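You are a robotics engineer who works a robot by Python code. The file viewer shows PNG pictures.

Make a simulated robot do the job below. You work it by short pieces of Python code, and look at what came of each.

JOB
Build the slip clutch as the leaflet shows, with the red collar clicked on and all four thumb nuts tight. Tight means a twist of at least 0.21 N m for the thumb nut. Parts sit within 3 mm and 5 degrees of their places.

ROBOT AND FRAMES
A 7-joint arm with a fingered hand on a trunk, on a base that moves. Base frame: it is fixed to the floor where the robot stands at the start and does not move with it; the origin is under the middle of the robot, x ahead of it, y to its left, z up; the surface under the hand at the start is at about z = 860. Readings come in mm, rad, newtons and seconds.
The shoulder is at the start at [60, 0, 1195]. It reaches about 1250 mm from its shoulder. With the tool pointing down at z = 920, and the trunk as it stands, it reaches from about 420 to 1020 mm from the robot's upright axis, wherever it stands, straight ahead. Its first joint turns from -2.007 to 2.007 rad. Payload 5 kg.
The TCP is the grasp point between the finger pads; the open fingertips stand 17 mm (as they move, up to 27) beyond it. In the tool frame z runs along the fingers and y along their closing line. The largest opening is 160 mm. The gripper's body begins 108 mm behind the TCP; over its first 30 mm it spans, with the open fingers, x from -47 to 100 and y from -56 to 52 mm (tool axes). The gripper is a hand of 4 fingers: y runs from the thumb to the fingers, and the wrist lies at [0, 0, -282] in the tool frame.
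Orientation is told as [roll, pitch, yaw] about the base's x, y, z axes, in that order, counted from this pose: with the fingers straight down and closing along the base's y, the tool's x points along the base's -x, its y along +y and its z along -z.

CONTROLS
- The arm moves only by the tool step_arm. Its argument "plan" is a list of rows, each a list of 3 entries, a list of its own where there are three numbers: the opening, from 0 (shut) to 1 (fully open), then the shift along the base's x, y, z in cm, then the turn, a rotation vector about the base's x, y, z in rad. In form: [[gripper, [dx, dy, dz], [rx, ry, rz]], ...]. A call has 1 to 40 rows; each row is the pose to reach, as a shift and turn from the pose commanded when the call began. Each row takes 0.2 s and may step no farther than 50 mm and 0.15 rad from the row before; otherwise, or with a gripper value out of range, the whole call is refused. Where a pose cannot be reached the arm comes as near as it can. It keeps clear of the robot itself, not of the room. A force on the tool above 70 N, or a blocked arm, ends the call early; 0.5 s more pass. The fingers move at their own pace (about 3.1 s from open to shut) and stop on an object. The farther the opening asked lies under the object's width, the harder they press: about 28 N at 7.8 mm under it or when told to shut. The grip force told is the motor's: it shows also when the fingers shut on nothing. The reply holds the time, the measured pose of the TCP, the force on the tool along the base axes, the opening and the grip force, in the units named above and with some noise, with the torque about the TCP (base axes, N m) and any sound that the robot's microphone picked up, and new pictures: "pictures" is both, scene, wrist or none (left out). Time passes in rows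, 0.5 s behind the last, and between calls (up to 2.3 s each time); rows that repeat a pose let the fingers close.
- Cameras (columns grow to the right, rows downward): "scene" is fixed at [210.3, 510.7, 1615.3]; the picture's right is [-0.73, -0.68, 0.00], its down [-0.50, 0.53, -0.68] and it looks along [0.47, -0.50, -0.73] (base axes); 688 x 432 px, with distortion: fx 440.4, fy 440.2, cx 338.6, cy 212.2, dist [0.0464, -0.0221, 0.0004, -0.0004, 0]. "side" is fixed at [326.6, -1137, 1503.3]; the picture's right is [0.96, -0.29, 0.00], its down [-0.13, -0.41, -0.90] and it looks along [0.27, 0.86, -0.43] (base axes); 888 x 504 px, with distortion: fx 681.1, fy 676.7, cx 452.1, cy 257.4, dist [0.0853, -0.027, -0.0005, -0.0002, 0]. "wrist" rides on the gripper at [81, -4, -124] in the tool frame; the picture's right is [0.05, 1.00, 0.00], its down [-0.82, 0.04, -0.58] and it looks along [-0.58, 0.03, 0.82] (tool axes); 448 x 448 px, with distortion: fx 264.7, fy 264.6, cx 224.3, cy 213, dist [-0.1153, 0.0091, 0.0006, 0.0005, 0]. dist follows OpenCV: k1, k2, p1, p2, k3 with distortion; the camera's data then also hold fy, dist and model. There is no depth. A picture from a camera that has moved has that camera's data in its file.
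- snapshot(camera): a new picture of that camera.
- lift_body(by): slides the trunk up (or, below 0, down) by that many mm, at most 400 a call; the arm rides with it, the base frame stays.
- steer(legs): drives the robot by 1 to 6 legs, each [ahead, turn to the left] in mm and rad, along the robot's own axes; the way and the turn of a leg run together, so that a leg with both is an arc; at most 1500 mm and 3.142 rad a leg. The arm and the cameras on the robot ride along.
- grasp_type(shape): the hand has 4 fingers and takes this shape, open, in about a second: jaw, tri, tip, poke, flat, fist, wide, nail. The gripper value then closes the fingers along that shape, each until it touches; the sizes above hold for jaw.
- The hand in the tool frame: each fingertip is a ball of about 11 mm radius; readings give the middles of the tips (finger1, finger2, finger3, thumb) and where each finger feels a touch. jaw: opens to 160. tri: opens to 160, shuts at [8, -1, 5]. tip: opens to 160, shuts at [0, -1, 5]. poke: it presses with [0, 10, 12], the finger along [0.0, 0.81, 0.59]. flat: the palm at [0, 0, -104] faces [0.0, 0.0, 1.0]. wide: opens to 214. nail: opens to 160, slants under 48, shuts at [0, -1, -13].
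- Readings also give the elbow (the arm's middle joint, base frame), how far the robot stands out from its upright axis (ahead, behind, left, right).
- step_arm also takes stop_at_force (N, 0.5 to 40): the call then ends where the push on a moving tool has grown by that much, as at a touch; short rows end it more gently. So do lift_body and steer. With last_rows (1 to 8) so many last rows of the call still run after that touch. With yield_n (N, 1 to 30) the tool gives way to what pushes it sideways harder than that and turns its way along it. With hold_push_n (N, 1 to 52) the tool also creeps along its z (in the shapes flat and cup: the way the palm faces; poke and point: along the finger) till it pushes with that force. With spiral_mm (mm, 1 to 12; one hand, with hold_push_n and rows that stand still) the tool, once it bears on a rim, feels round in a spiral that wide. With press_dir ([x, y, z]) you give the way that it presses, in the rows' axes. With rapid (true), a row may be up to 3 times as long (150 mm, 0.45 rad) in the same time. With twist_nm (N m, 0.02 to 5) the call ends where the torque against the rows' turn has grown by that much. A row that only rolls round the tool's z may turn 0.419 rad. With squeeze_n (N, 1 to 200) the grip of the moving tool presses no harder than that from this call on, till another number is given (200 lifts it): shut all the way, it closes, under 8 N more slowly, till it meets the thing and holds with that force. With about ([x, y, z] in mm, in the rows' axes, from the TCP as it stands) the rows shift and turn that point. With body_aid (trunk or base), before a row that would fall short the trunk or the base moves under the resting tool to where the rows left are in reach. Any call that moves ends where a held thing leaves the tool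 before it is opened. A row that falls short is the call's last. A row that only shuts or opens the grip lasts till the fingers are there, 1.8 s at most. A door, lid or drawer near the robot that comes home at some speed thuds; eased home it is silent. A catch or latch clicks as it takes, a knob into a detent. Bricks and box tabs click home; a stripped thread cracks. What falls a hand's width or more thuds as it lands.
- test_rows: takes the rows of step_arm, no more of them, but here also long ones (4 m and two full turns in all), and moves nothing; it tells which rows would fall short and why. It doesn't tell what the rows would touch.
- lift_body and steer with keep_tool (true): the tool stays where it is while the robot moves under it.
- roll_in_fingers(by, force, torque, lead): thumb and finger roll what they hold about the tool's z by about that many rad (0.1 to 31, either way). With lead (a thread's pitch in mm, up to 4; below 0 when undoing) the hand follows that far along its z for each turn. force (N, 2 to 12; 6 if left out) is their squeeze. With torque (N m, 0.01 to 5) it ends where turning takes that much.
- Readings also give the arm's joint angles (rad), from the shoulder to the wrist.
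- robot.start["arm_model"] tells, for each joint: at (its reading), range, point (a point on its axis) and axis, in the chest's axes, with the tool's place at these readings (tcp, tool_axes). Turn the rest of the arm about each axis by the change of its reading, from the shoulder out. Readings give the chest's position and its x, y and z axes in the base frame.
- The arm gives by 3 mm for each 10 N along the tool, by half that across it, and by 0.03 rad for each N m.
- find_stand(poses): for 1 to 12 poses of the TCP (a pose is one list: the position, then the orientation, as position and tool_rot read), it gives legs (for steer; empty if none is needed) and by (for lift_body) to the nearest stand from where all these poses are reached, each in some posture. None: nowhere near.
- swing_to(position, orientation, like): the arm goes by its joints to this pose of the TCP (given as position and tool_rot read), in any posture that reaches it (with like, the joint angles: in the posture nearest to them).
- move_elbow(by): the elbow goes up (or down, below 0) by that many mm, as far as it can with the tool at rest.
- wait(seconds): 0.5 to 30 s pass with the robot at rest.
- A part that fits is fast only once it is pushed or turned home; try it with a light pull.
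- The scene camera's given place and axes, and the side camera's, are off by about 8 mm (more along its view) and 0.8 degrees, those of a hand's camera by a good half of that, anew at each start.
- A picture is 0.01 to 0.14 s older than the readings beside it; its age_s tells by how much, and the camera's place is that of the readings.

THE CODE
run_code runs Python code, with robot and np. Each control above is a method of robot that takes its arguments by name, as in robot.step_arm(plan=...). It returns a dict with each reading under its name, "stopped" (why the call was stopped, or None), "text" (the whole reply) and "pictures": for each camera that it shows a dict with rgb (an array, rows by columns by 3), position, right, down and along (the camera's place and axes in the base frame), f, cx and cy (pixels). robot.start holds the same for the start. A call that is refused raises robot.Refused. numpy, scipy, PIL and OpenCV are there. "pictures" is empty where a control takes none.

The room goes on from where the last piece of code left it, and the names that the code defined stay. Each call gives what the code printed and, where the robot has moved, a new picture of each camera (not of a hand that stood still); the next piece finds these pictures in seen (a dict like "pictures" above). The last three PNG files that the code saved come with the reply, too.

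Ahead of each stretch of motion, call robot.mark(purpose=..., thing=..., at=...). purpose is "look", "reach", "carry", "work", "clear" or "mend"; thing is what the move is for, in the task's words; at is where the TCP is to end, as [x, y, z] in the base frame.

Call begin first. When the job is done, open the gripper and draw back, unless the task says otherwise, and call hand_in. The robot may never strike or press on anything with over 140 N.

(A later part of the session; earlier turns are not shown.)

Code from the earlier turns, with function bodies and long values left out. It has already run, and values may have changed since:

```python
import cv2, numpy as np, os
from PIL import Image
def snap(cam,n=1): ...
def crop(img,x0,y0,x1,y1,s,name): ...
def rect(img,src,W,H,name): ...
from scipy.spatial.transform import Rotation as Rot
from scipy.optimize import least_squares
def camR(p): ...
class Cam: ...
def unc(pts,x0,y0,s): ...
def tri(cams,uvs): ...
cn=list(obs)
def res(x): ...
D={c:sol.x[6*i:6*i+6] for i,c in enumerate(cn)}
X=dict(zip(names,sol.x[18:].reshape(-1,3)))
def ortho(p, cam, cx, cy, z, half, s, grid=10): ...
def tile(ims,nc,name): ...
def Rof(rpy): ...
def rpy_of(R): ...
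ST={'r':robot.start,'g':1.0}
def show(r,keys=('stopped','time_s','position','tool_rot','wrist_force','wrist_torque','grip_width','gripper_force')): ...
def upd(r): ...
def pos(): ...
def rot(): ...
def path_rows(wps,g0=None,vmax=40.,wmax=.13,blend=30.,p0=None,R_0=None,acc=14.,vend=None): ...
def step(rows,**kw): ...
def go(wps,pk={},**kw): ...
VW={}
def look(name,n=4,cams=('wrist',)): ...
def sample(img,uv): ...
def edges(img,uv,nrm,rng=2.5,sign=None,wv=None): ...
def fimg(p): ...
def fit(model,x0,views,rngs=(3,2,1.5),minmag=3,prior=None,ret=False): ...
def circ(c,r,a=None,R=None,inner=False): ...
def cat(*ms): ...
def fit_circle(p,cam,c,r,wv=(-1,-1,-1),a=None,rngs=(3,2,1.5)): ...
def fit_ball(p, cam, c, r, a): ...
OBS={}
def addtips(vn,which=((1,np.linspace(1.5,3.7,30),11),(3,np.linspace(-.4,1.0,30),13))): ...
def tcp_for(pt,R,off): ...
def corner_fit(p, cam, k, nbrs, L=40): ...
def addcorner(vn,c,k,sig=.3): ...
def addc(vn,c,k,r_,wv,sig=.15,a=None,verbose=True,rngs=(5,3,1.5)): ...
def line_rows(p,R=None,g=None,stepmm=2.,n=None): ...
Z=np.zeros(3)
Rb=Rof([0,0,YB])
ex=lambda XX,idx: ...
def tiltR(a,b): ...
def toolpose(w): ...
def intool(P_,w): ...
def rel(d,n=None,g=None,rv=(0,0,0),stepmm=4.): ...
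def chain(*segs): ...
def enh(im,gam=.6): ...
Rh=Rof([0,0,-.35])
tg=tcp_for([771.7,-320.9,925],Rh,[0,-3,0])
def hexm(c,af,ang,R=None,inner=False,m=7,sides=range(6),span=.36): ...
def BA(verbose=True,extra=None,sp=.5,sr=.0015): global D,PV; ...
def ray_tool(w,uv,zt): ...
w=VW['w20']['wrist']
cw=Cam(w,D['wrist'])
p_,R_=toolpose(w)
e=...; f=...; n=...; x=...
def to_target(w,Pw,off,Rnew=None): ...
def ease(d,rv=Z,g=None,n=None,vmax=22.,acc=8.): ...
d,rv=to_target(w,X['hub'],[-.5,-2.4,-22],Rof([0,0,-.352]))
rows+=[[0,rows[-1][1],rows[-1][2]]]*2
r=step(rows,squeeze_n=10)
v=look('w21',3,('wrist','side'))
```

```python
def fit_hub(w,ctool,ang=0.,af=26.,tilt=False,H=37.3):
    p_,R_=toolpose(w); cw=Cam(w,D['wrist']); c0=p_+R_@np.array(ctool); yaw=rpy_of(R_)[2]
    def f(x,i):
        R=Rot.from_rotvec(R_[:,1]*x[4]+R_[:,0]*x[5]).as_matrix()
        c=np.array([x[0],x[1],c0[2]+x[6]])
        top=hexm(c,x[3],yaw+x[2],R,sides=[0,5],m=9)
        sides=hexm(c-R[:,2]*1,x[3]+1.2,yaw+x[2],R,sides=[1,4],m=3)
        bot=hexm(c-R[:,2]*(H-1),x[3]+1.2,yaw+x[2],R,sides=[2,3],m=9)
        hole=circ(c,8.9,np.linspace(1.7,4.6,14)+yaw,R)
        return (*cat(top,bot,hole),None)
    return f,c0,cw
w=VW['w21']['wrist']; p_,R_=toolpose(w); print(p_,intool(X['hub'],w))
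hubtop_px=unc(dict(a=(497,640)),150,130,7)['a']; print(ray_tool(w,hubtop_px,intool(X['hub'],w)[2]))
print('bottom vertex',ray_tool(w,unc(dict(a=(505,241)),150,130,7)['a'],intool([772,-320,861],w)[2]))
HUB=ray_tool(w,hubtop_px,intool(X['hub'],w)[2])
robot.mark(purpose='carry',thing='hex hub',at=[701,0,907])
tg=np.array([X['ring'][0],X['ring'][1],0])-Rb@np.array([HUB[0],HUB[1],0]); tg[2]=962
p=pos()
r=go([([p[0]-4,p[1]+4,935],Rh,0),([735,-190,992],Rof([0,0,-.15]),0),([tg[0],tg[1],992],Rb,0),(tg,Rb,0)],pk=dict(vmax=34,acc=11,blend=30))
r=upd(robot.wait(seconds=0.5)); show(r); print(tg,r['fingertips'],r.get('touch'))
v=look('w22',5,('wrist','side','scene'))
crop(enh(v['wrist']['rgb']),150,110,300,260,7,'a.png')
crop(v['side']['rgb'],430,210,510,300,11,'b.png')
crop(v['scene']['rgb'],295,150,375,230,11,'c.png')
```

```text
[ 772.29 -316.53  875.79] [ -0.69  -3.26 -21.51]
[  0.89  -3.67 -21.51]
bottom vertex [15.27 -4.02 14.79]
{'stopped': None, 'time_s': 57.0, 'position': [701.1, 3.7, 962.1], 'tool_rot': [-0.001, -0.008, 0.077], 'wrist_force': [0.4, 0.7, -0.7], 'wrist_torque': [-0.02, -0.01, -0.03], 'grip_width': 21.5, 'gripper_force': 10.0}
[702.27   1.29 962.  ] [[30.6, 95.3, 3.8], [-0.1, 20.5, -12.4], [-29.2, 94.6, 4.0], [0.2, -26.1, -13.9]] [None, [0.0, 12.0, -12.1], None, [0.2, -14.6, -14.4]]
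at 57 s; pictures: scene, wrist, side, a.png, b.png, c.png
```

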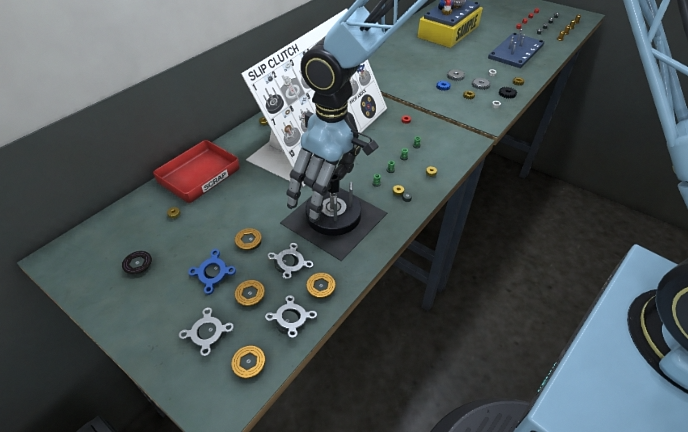

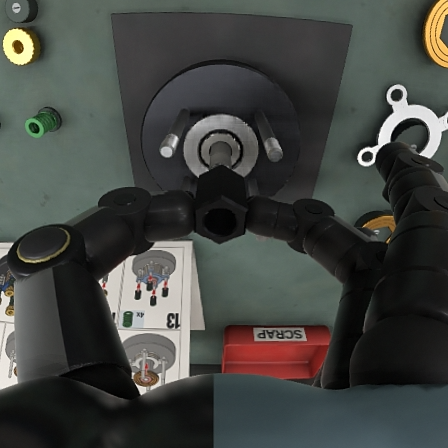

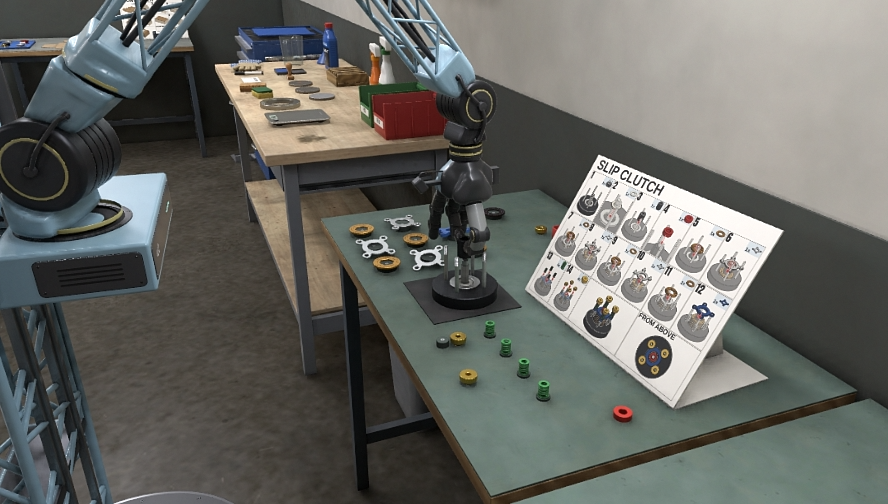

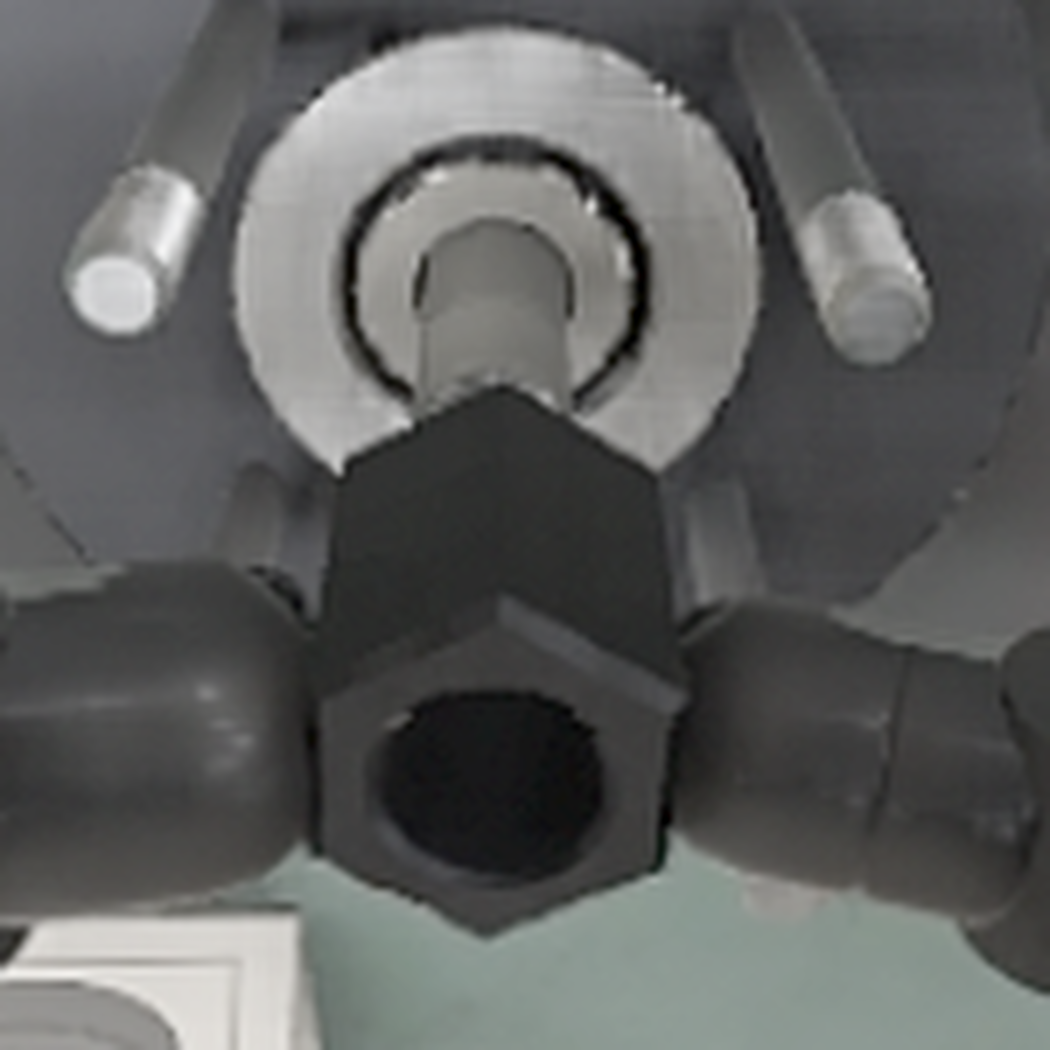

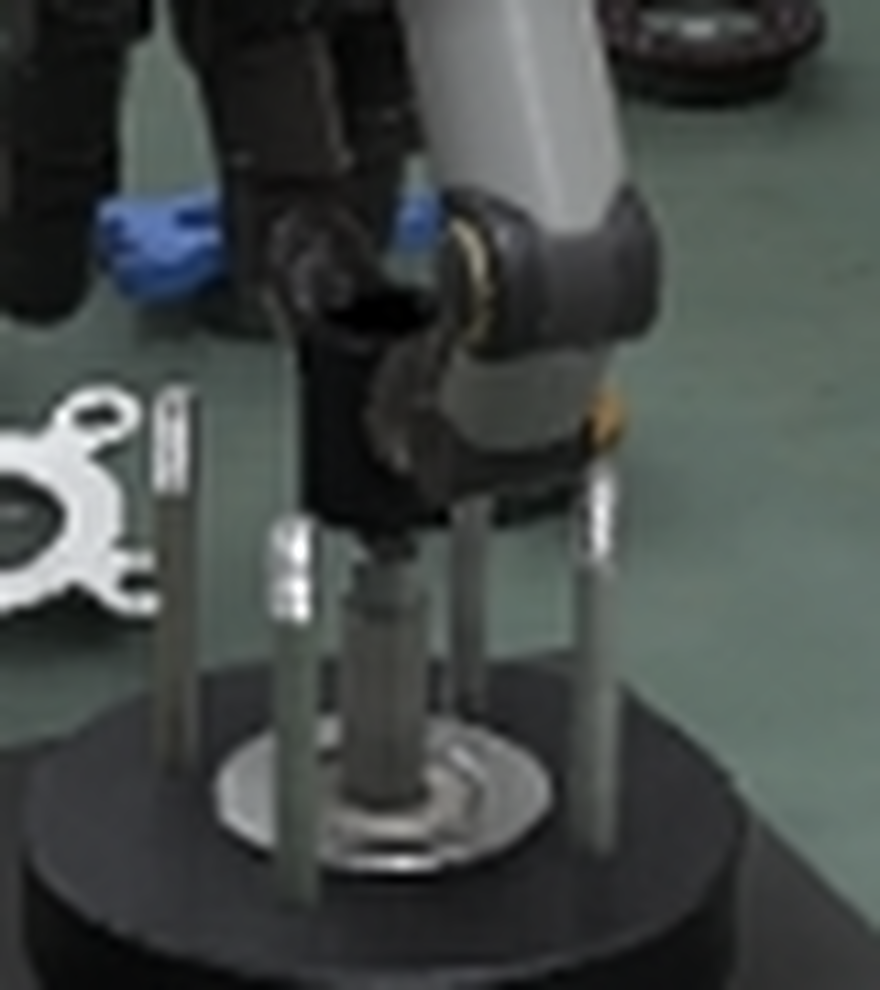

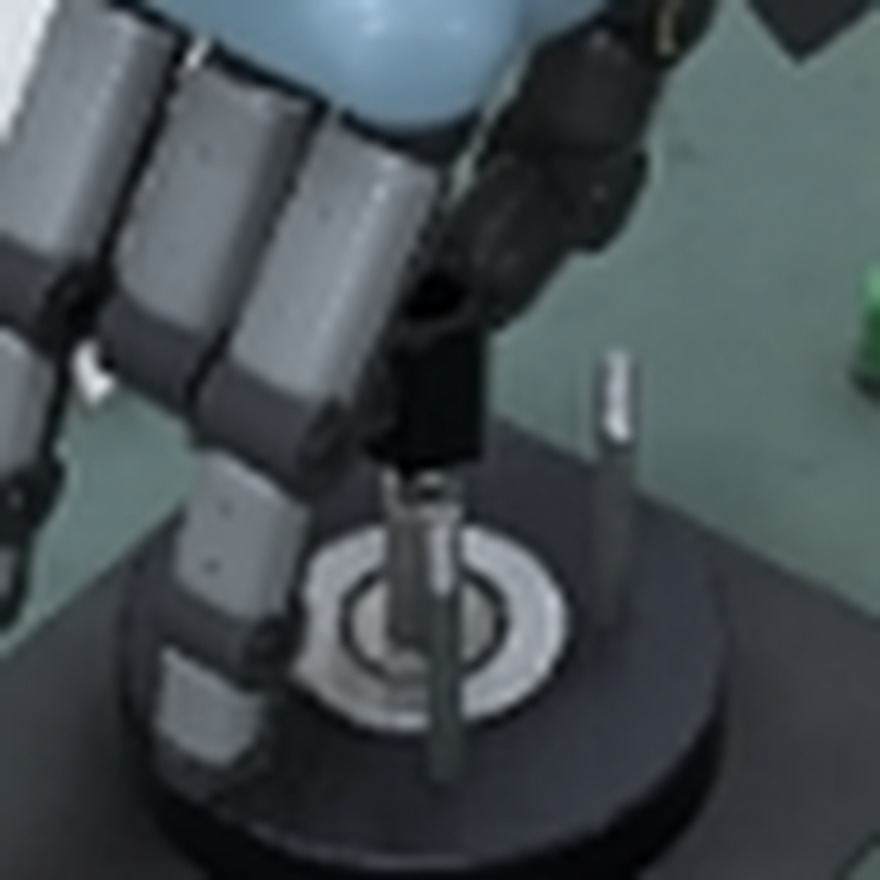

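```python
w=VW['w22']['wrist'];cw=Cam(w,D['wrist']); p_,R_=toolpose(w)
xr,e,n=fit_circle(w,cw,X['ring'],29.8,a=np.linspace(np.pi/2-.6,3*np.pi/2+.7,50)); print(xr,e,p_,rpy_of(R_))
for k,uv in unc(dict(sD=(116,294),sA=(882,322)),150,110,7).items(): print(k,cw.onz(uv,961.55)-X[k])
print('hub bottom',p_+R_@np.array([.3,-3.8,15.5]),'top',p_+R_@np.array([.8,-3.7,-21.5]))
d,rv=to_target(w,[xr[0],xr[1],940],[.4,-3.8,15.5],Rb); print(d,rv)
rows=chain(rel(d,2,rv=rv),rel([0,0,-8],2),rel([0,0,-8],4),rel([0,0,-27],6),rel([0,0,-9],5))
r=step(rows,stop_at_force=4); show(r); print(r['fingertips'],r.get('touch'))
v=look('w23',4,('wrist','side','scene'))
crop(enh(v['wrist']['rgb']),150,130,300,280,7,'a.png')
crop(v['side']['rgb'],430,220,510,310,11,'b.png')
```

```text
[702.9   -2.66  29.81] 0.20124364966529365 [701.96   1.9  963.07] [ 0.   -0.01  0.08]
sD [ 1.2  -0.41  0.01]
sA [ 1.41  0.06 -0.03]
hub bottom [702.06  -1.87 947.56] top [701.31  -1.9  984.56]
[ 1.03 -0.74 -7.57] [-0.    0.01  0.01]
{'stopped': "stopped in row 14: the force on the tool changed by as much as was asked; the commanded pose now lies on the row's line, as far along as the tool got", 'time_s': 60.3, 'position': [701.9, 2.5, 919.1], 'tool_rot': [-0.006, 0.0, 0.079], 'wrist_force': [-2.5, -0.7, -0.3], 'wrist_torque': [0.03, 0.0, -0.02], 'grip_width': 21.4, 'gripper_force': 10.3}
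[[30.6, 95.3, 3.8], [-0.1, 20.5, -12.4], [-29.2, 94.6, 4.0], [0.2, -26.1, -13.9]] [None, [-0.2, 12.5, -12.1], None, [0.1, -14.6, -14.5]]
at 60 s; pictures: scene, wrist, side, a.png, b.png
```

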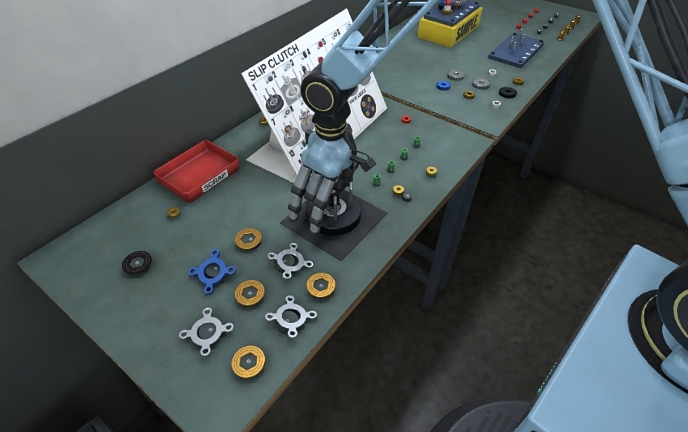

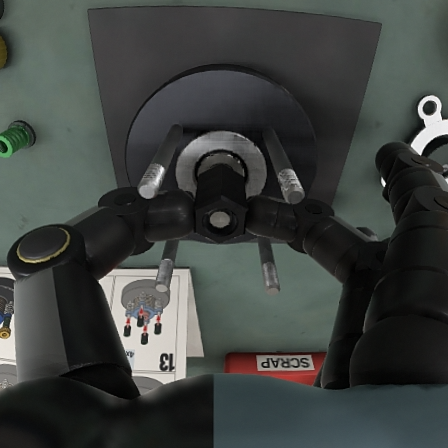

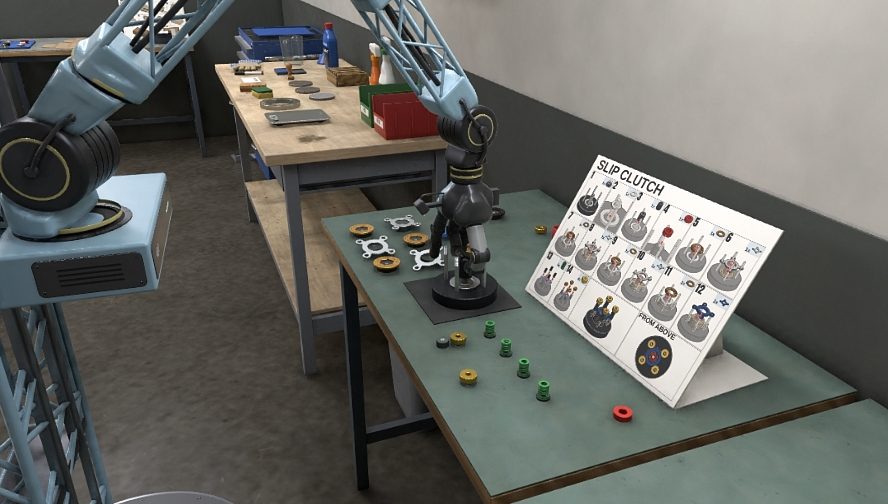

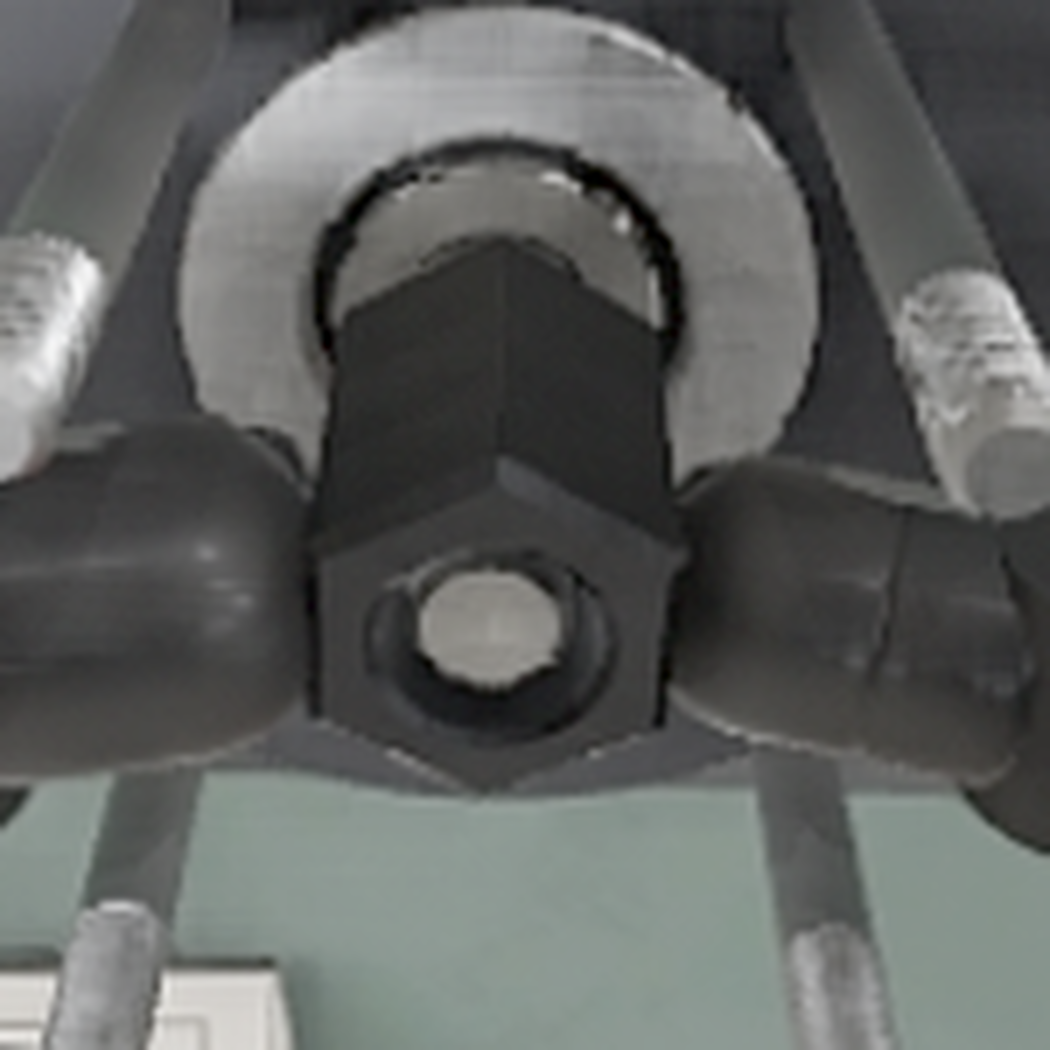

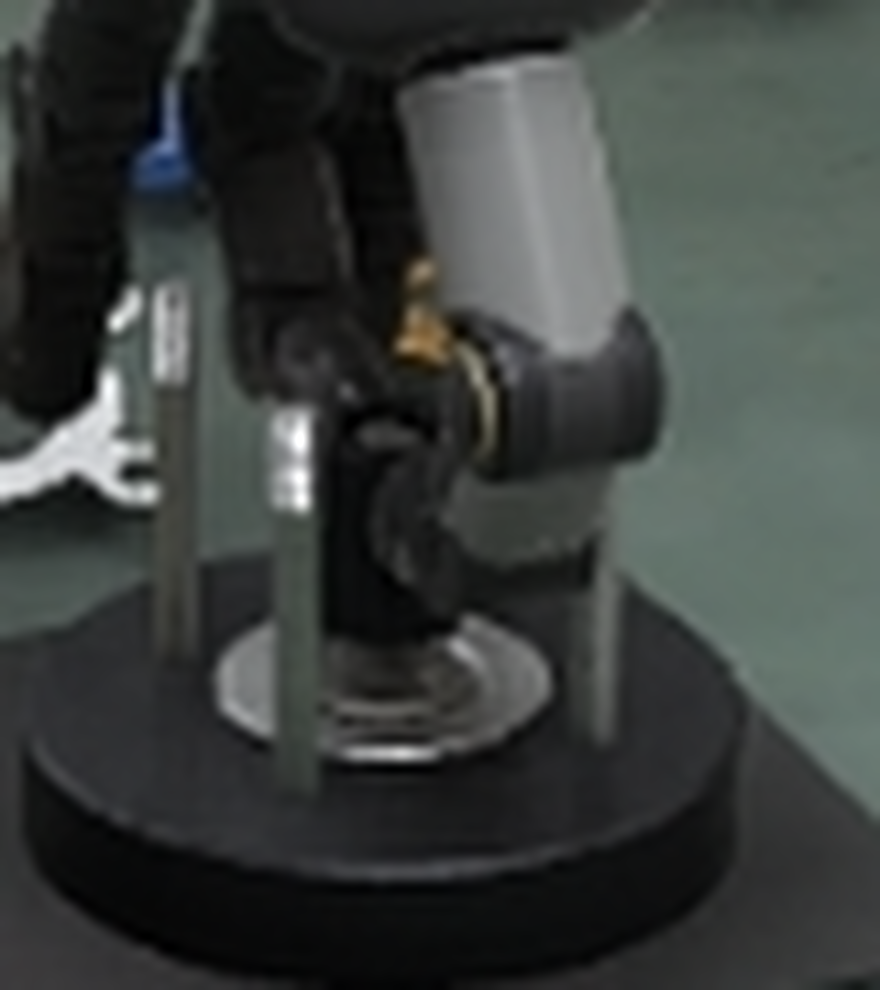

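```python
rows=chain(rel([-.8,-.2,-3],1),rel([0,0,-6],2),rel([0,0,-7],5))
r=step(rows,stop_at_force=5); show(r); print(r['fingertips'],r.get('touch'))
v=look('w24',3,('wrist','side'))
crop(enh(v['wrist']['rgb']),150,130,300,280,7,'a.png')
crop(v['side']['rgb'],430,220,510,310,11,'b.png')
```

```text
{'stopped': "stopped in row 8: the force on the tool changed by as much as was asked; the commanded pose now lies on the row's line, as far along as the tool got", 'time_s': 62.7, 'position': [701.7, 1.9, 906.5], 'tool_rot': [-0.006, 0.0, 0.079], 'wrist_force': [-0.3, -0.2, 0.7], 'wrist_torque': [0.03, 0.02, 0.02], 'grip_width': 21.9, 'gripper_force': 10.2}
[[30.6, 95.3, 3.8], [-0.3, 18.8, -12.2], [-29.2, 94.6, 4.0], [0.2, -26.1, -13.9]] [None, [0.1, 11.1, -12.2], None, [0.4, -14.9, -13.9]]
at 63 s; pictures: scene, wrist, side, a.png, b.png
```

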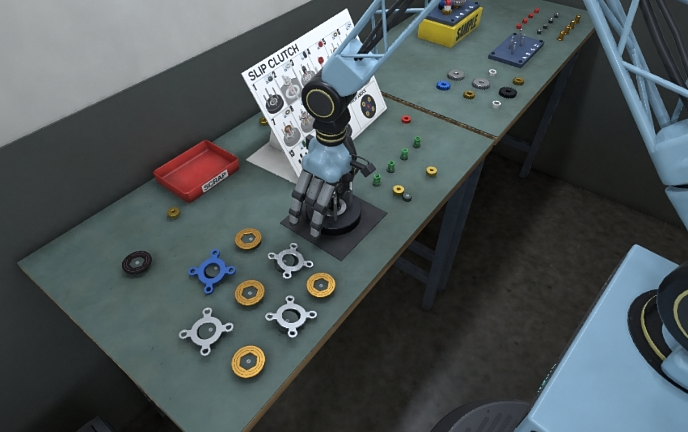

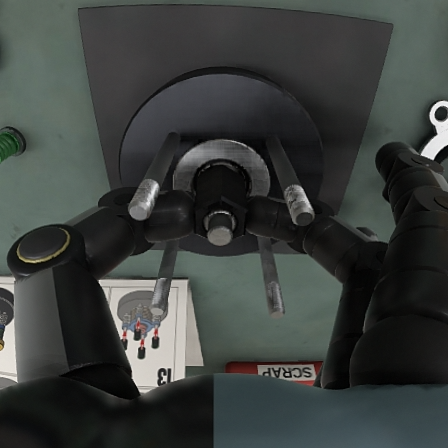

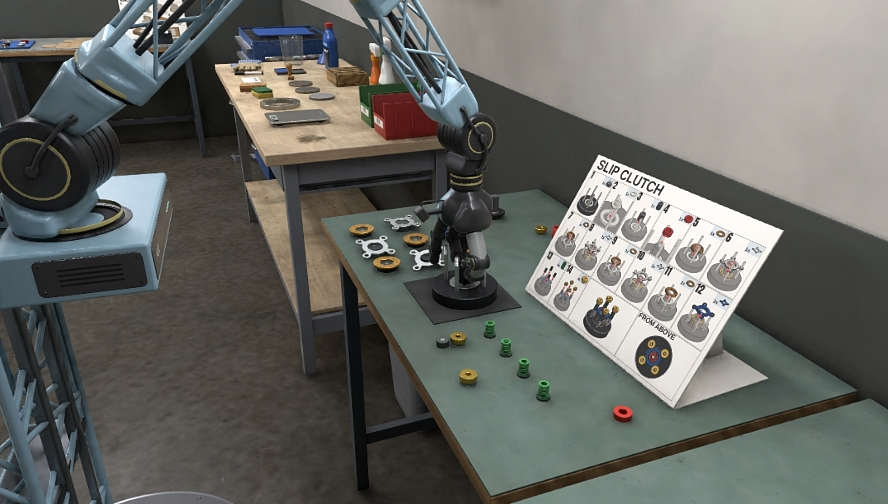

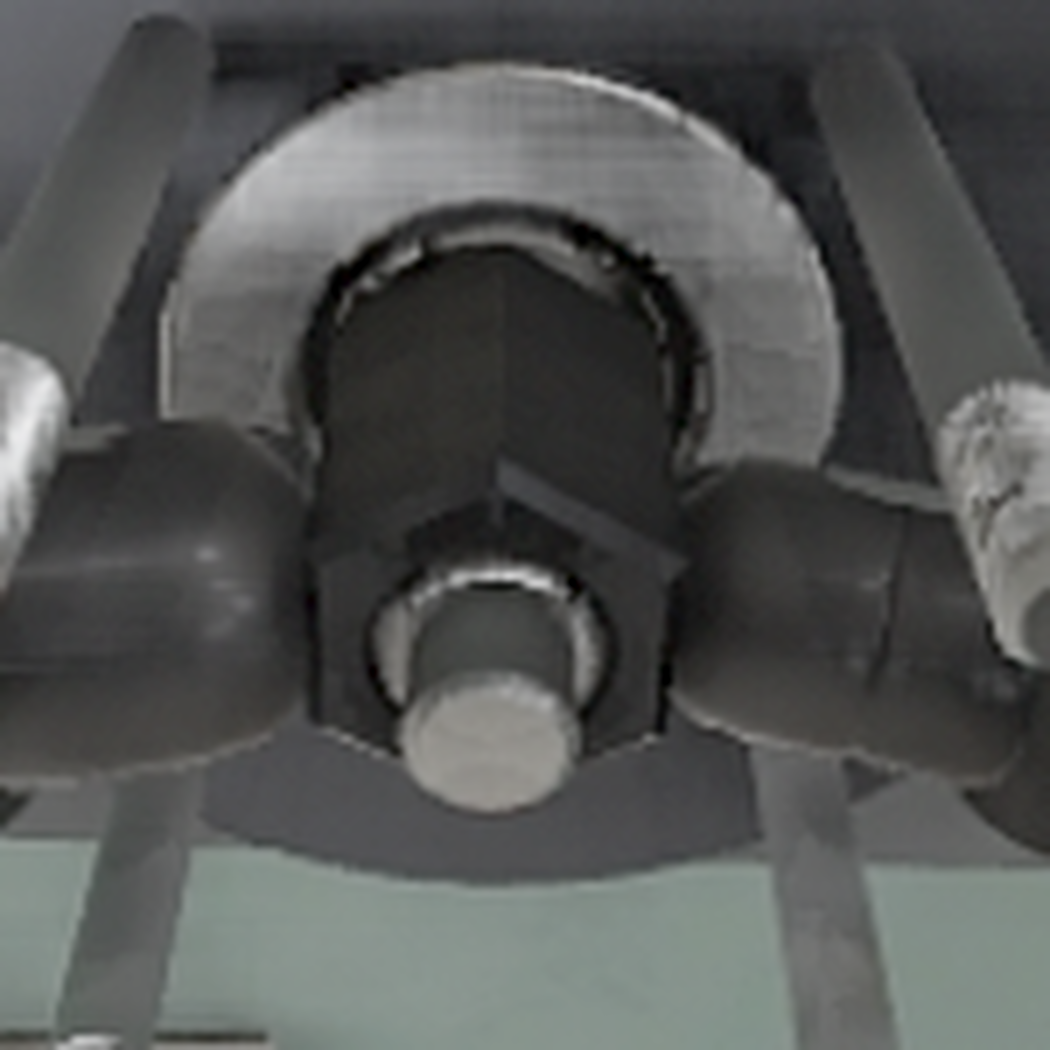

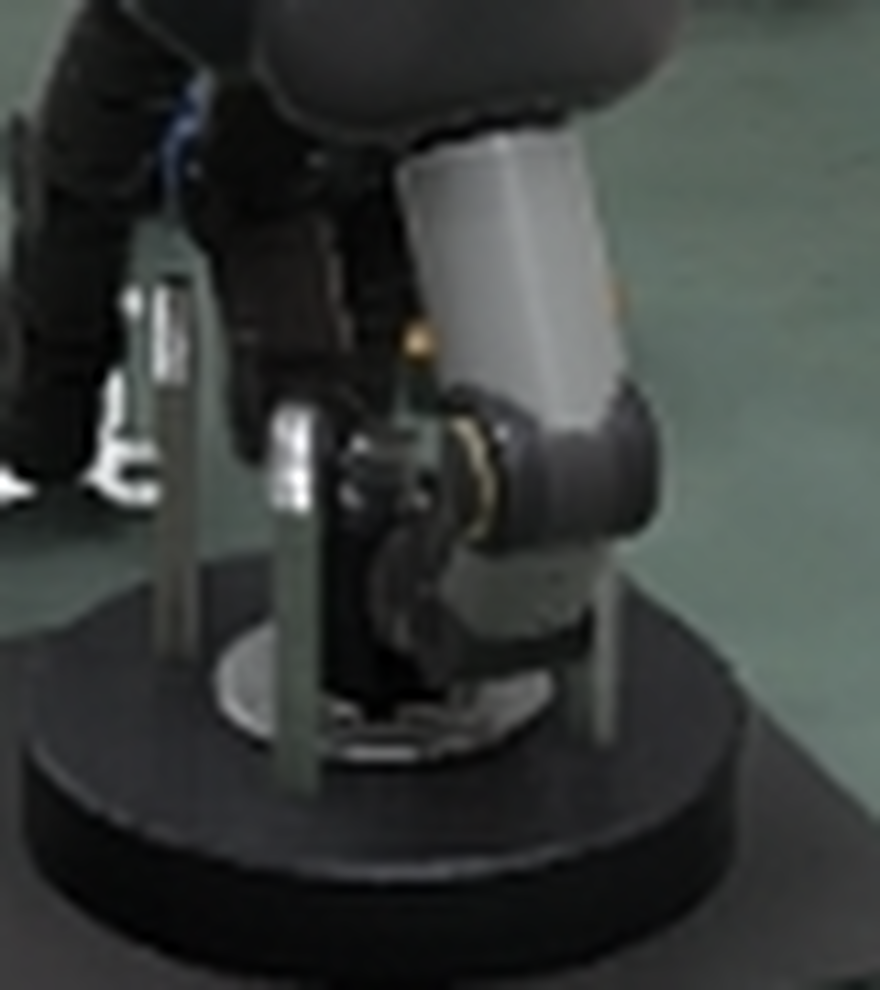

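```python
robot.mark(purpose='clear',thing='hex hub',at=[702,2,998])
g=42/160
r=step([[34/160,Z,Z],[g,[0,0,.1],Z]]+ease([0,0,92],g=g,vmax=30,acc=10)); show(r)
v=look('w25',4,('wrist',)); crop(enh(v['wrist']['rgb']),170,80,280,190,9,'b.png')
robot.mark(purpose='reach',thing='red collar',at=[808,-425,878])
r=upd(robot.grasp_type(shape='tip')); ST['g']=1.0
tg=tcp_for([808.7,-426.7,915],Rb,[0,-2,0])
r=go([([765,-245,1000],Rb,60/160),(tg,Rb,44/160)],pk=dict(blend=70,vmax=38))
r=upd(robot.wait(seconds=0.5)); show(r); print(tg,r['fingertips'],r.get('touch'))
v=look('w26',5,('wrist','side','scene'))
crop(enh(v['wrist']['rgb'],.8),110,110,340,280,5,'a.png')
w=v['wrist'];cw=Cam(w,D['wrist']); print(toolpose(w)[0])
print(fit_circle(w,cw,X['collar'],13.5,(-2,1,1)))
```

```text
{'stopped': None, 'time_s': 65.8, 'position': [701.7, -1.2, 998.7], 'tool_rot': [-0.006, 0.0, 0.081], 'wrist_force': [0.7, -0.3, 0.1], 'wrist_torque': [0.0, 0.02, 0.01], 'grip_width': 39.5, 'gripper_force': 0.1}
{'stopped': None, 'time_s': 70.5, 'position': [810.0, -423.1, 917.6], 'tool_rot': [0.0, 0.006, 0.087], 'wrist_force': [0.4, -0.9, 0.2], 'wrist_torque': [0.0, 0.01, 0.0], 'grip_width': 43.9, 'gripper_force': 0.0}
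[ 808.53 -424.71  915.  ] [[29.4, 124.6, -15.2], [-0.3, 32.1, 6.1], [-30.2, 121.3, -10.7], [0.4, -35.1, 4.0]] None
[ 811.02 -423.22  916.81]
(array([ 809.45, -427.27,   13.32]), np.float64(0.11339946132376227), 47)
at 70 s; pictures: scene, wrist, side, b.png, a.png
```

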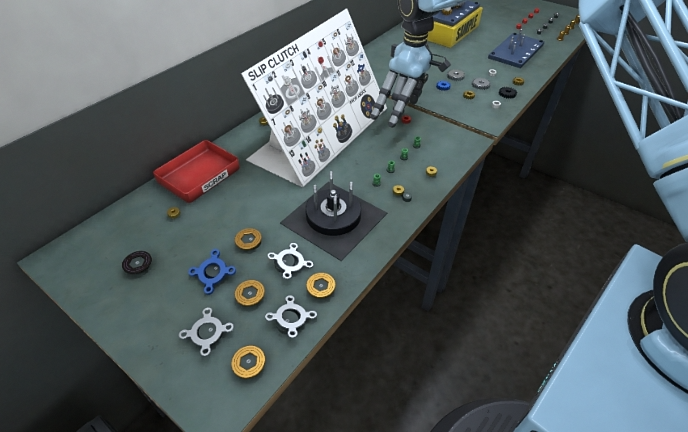

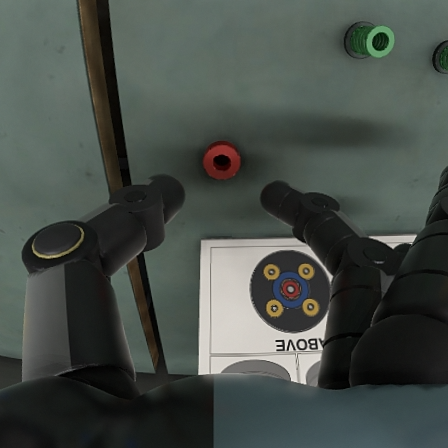

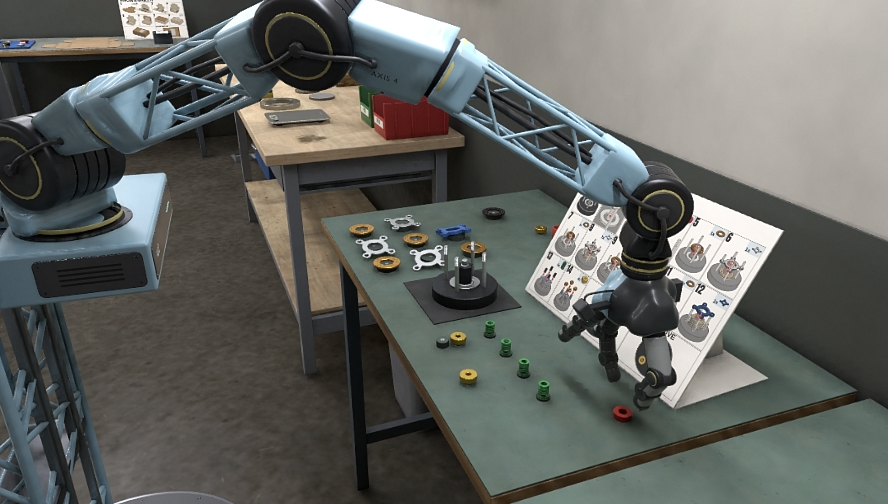

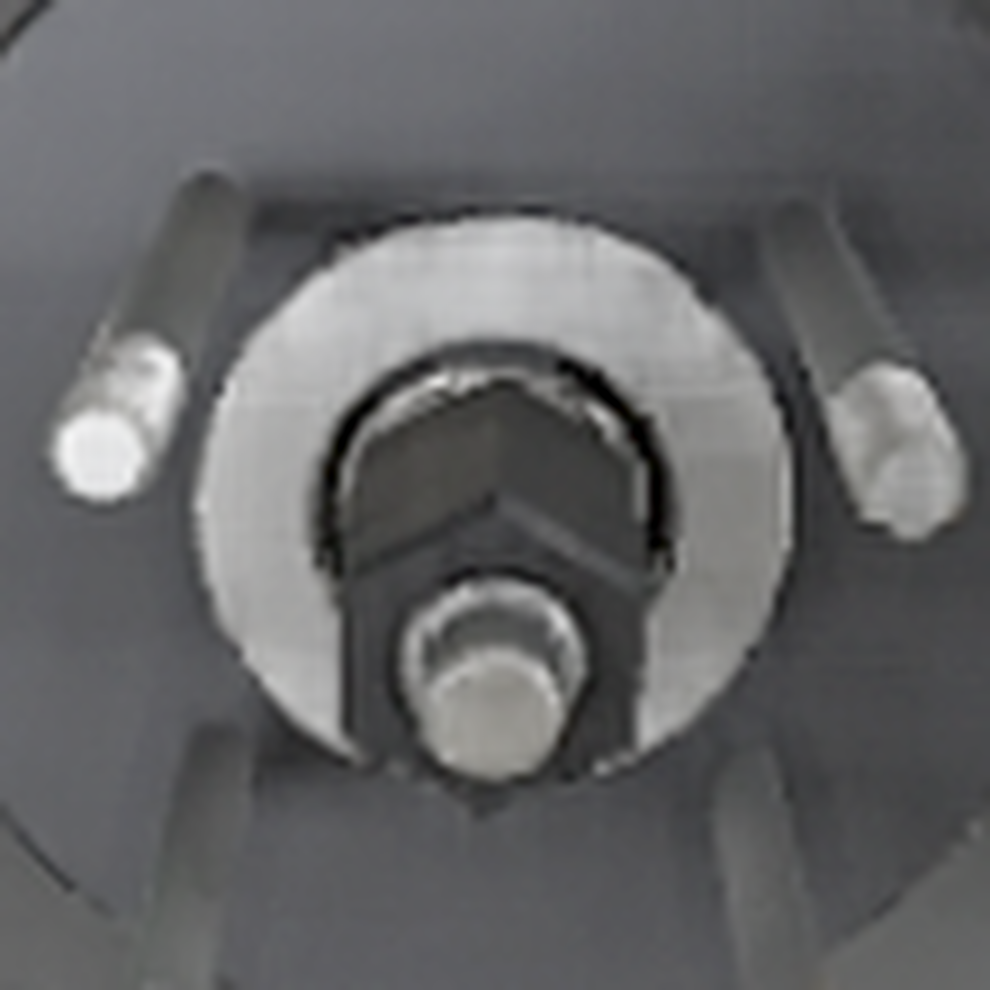

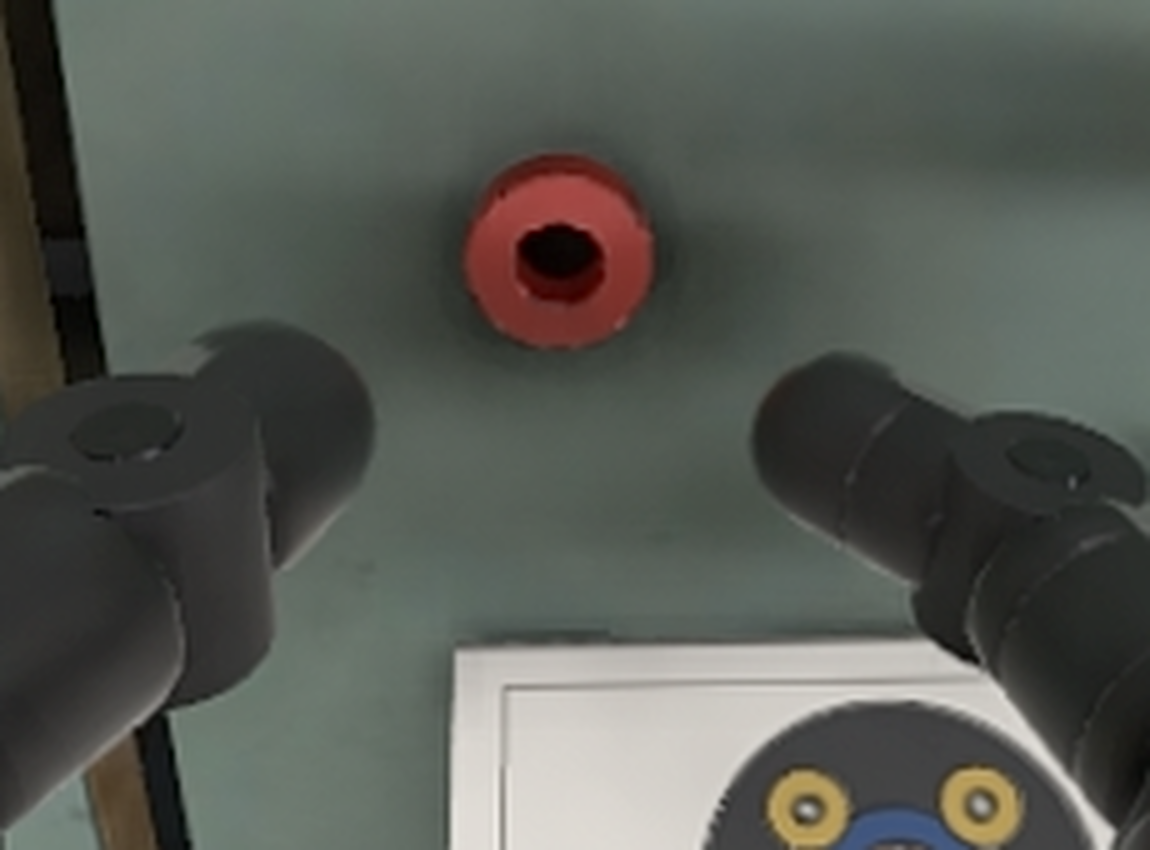

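```python
c=X['collar']
f=lambda x,i:(*cat(circ([x[0],x[1],c[2]],x[2],np.linspace(-1.9,2.0,36))),(-2,1,1))
x,e,n=fit(f,[810,-427,13.3],[(fimg(w),cw)]); print(x,e,n)
print(cw.onz(unc(dict(a=(561,264)),110,110,5)['a'],c[2]))
print('pinch',ray_tool(w,[222.3,195.5],5))
p_,R_=toolpose(w)
for i,a,r_ in ((1,np.linspace(2.2,5.0,30),11),(3,np.linspace(-1.9,.6,30),13)):
    tip=p_+R_@np.array(w['tips'][i]); d=tip-cw.C; d/=np.linalg.norm(d); e1=cw.R[0]-d*(d@cw.R[0]); e1/=np.linalg.norm(e1); e2=np.cross(d,e1); R=np.c_[e1,e2,d]
    f=lambda x,i:(*circ(tip+x[0]*e1+x[1]*e2,x[2],a,R),(1,1,1))
    xx,e,n=fit(f,[0,0,r_],[(fimg(w),cw)],(6,4,2),minmag=1.5); uv=cw.proj(tip+xx[0]*e1+xx[1]*e2); print(i,xx,e,w['tips'][i],ray_tool(w,uv,w['tips'][i][2]))
COL=np.array([x[0],x[1],c[2]])
```

```text
[ 809.43 -427.29   13.33] 0.10840511560793349 36
[ 809.4  -426.86  869.97]
pinch [-0.35 -2.9   5.  ]
1 [-1.96  0.38 10.42] 0.2316670432440091 [-0.3, 32.1, 6.1] [-0.85 30.17  6.1 ]
3 [-2.7   1.48 12.63] 0.19722059557639865 [0.4, -35.1, 4.0] [ -1.49 -38.     4.  ]
at 70 s; pictures: none, as the robot has not moved
```

```python
PIN=np.array([-.6,-2.9,5.])
d,rv=to_target(w,[809.4,-427.1,870],[PIN[0],PIN[1],8.0],Rb); print(d,rv)
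rows=ease(d,rv,acc=6); rows+=[rows[-1]]
r=step(rows); show(r); print(r['fingertips'],r.get('touch'))
v=look('w27',3,('wrist',)); w=v['wrist']; cw=Cam(w,D['wrist'])
f=lambda x,i:(*cat(circ([x[0],x[1],c[2]],x[2],np.linspace(-1.9,2.0,36))),(-2,1,1))
x,e,n=fit(f,[809.4,-427.1,13.3],[(fimg(w),cw)],(5,3,1.5)); print(x,e,n,intool([x[0],x[1],870],w))
crop(enh(w['rgb'],.8),150,140,300,250,7,'a.png')
```

```text
[ -2.46  -1.04 -38.81] [-0.   -0.01 -0.  ]
{'stopped': None, 'time_s': 72.1, 'position': [808.2, -424.0, 879.4], 'tool_rot': [0.001, -0.004, 0.077], 'wrist_force': [-0.6, 0.9, 3.4], 'wrist_torque': [-0.02, 0.02, 0.04], 'grip_width': 44.0, 'gripper_force': 0.1}
[[29.4, 124.2, -14.9], [-0.3, 32.1, 6.1], [-30.2, 121.3, -10.7], [0.4, -35.1, 4.0]] [None, [2.3, 30.7, 18.7], None, [2.9, -39.4, 19.0]]
[ 809.09 -428.42   13.22] 0.059000246442723406 36 [-0.29 -3.09  7.38]
at 72 s; pictures: scene, wrist, side, a.png
```

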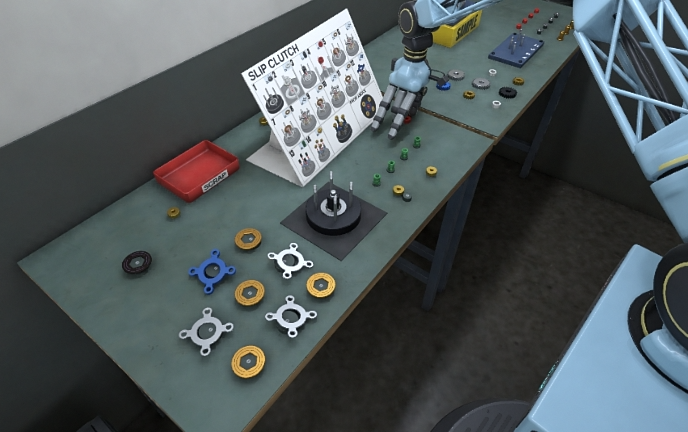

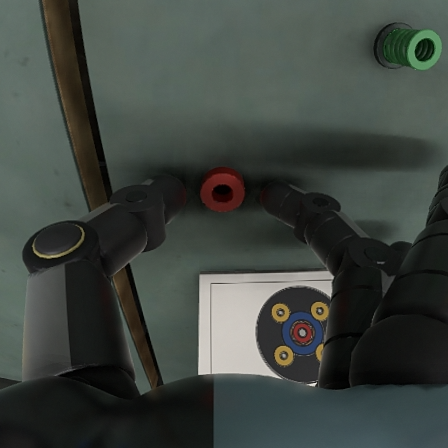

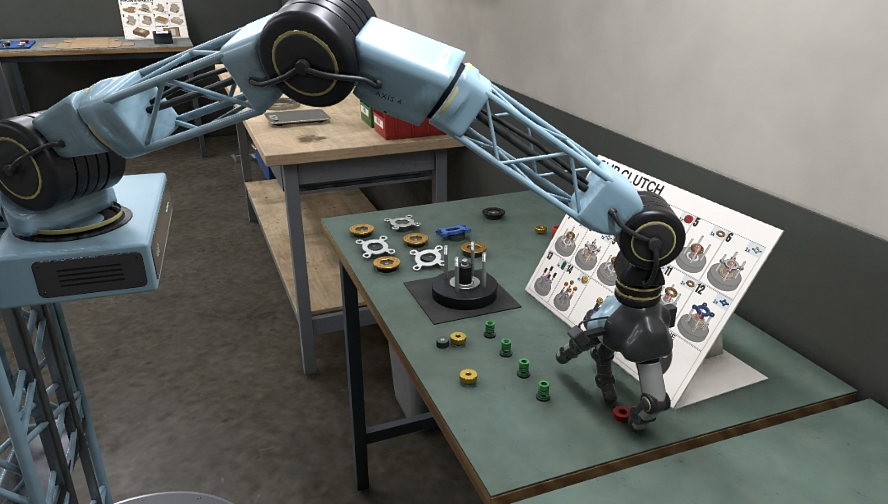

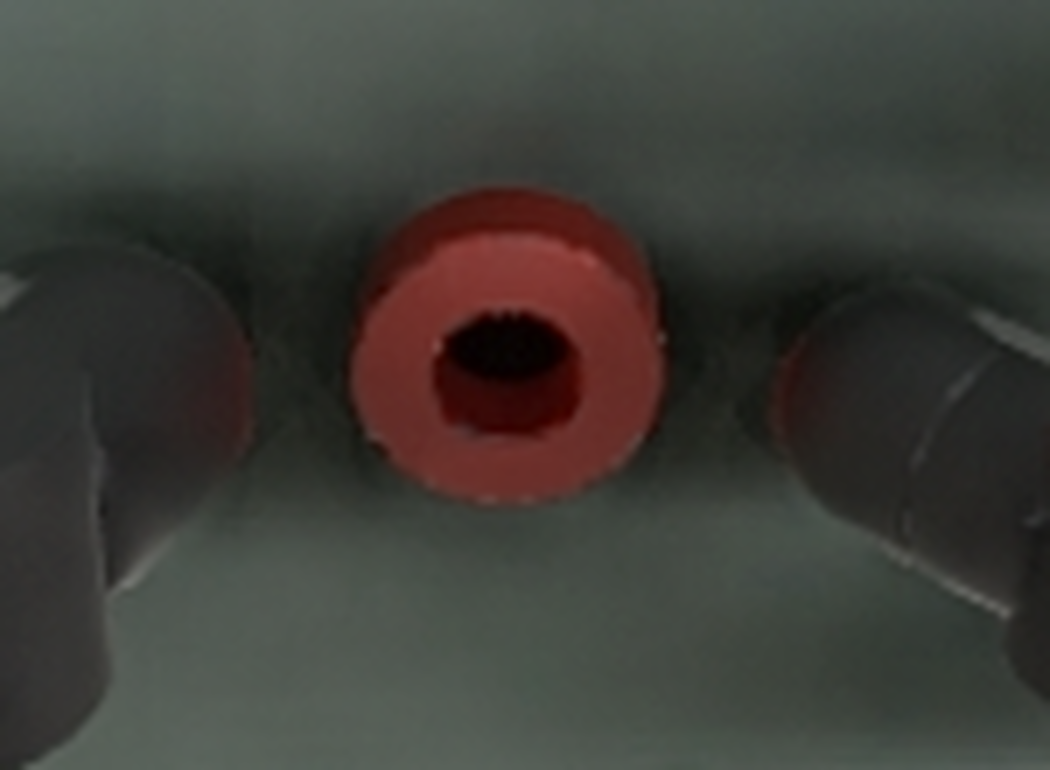

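```python
r=step([[0,[0,0,.04],Z]]*3,squeeze_n=9); show(r); print(r['fingertips'],r.get('touch'))
v=look('w28',3,('wrist',)); a=cv2.resize(enh(v['wrist']['rgb'],.8)[150:240,160:290],None,fx=7,fy=7,interpolation=cv2.INTER_CUBIC)
robot.mark(purpose='carry',thing='red collar',at=[701,0,948])
r=step(ease([0,0,35],acc=5)); show(r); print(r['fingertips'],r.get('touch'))
v=look('w29',3,('wrist','side')); b=cv2.resize(enh(v['wrist']['rgb'],.8)[150:240,160:290],None,fx=7,fy=7,interpolation=cv2.INTER_CUBIC)
tile([a,b],1,'a.png'); crop(v['side']['rgb'],590,350,680,430,10,'b.png')
```

```text
{'stopped': None, 'time_s': 73.2, 'position': [808.2, -424.3, 879.7], 'tool_rot': [-0.001, -0.004, 0.077], 'wrist_force': [-0.5, 0.2, 2.2], 'wrist_torque': [-0.05, -0.02, 0.02], 'grip_width': 21.5, 'gripper_force': 1.5}
[[29.4, 124.2, -14.9], [0.1, 20.9, 5.8], [-30.0, 123.5, -13.0], [0.6, -24.0, 4.3]] [None, [-0.7, 11.7, 8.9], None, [2.2, -22.1, 15.5]]
{'stopped': None, 'time_s': 74.7, 'position': [807.2, -424.5, 913.9], 'tool_rot': [0.001, -0.004, 0.077], 'wrist_force': [0.3, -0.5, 0.6], 'wrist_torque': [0.01, -0.02, 0.03], 'grip_width': 0.1, 'gripper_force': 0.9}
[[29.2, 125.5, -15.3], [1.0, 7.3, 7.0], [-30.0, 123.5, -13.0], [0.0, -12.6, 3.9]] None
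at 75 s; pictures: scene, wrist, side, a.png, b.png
```

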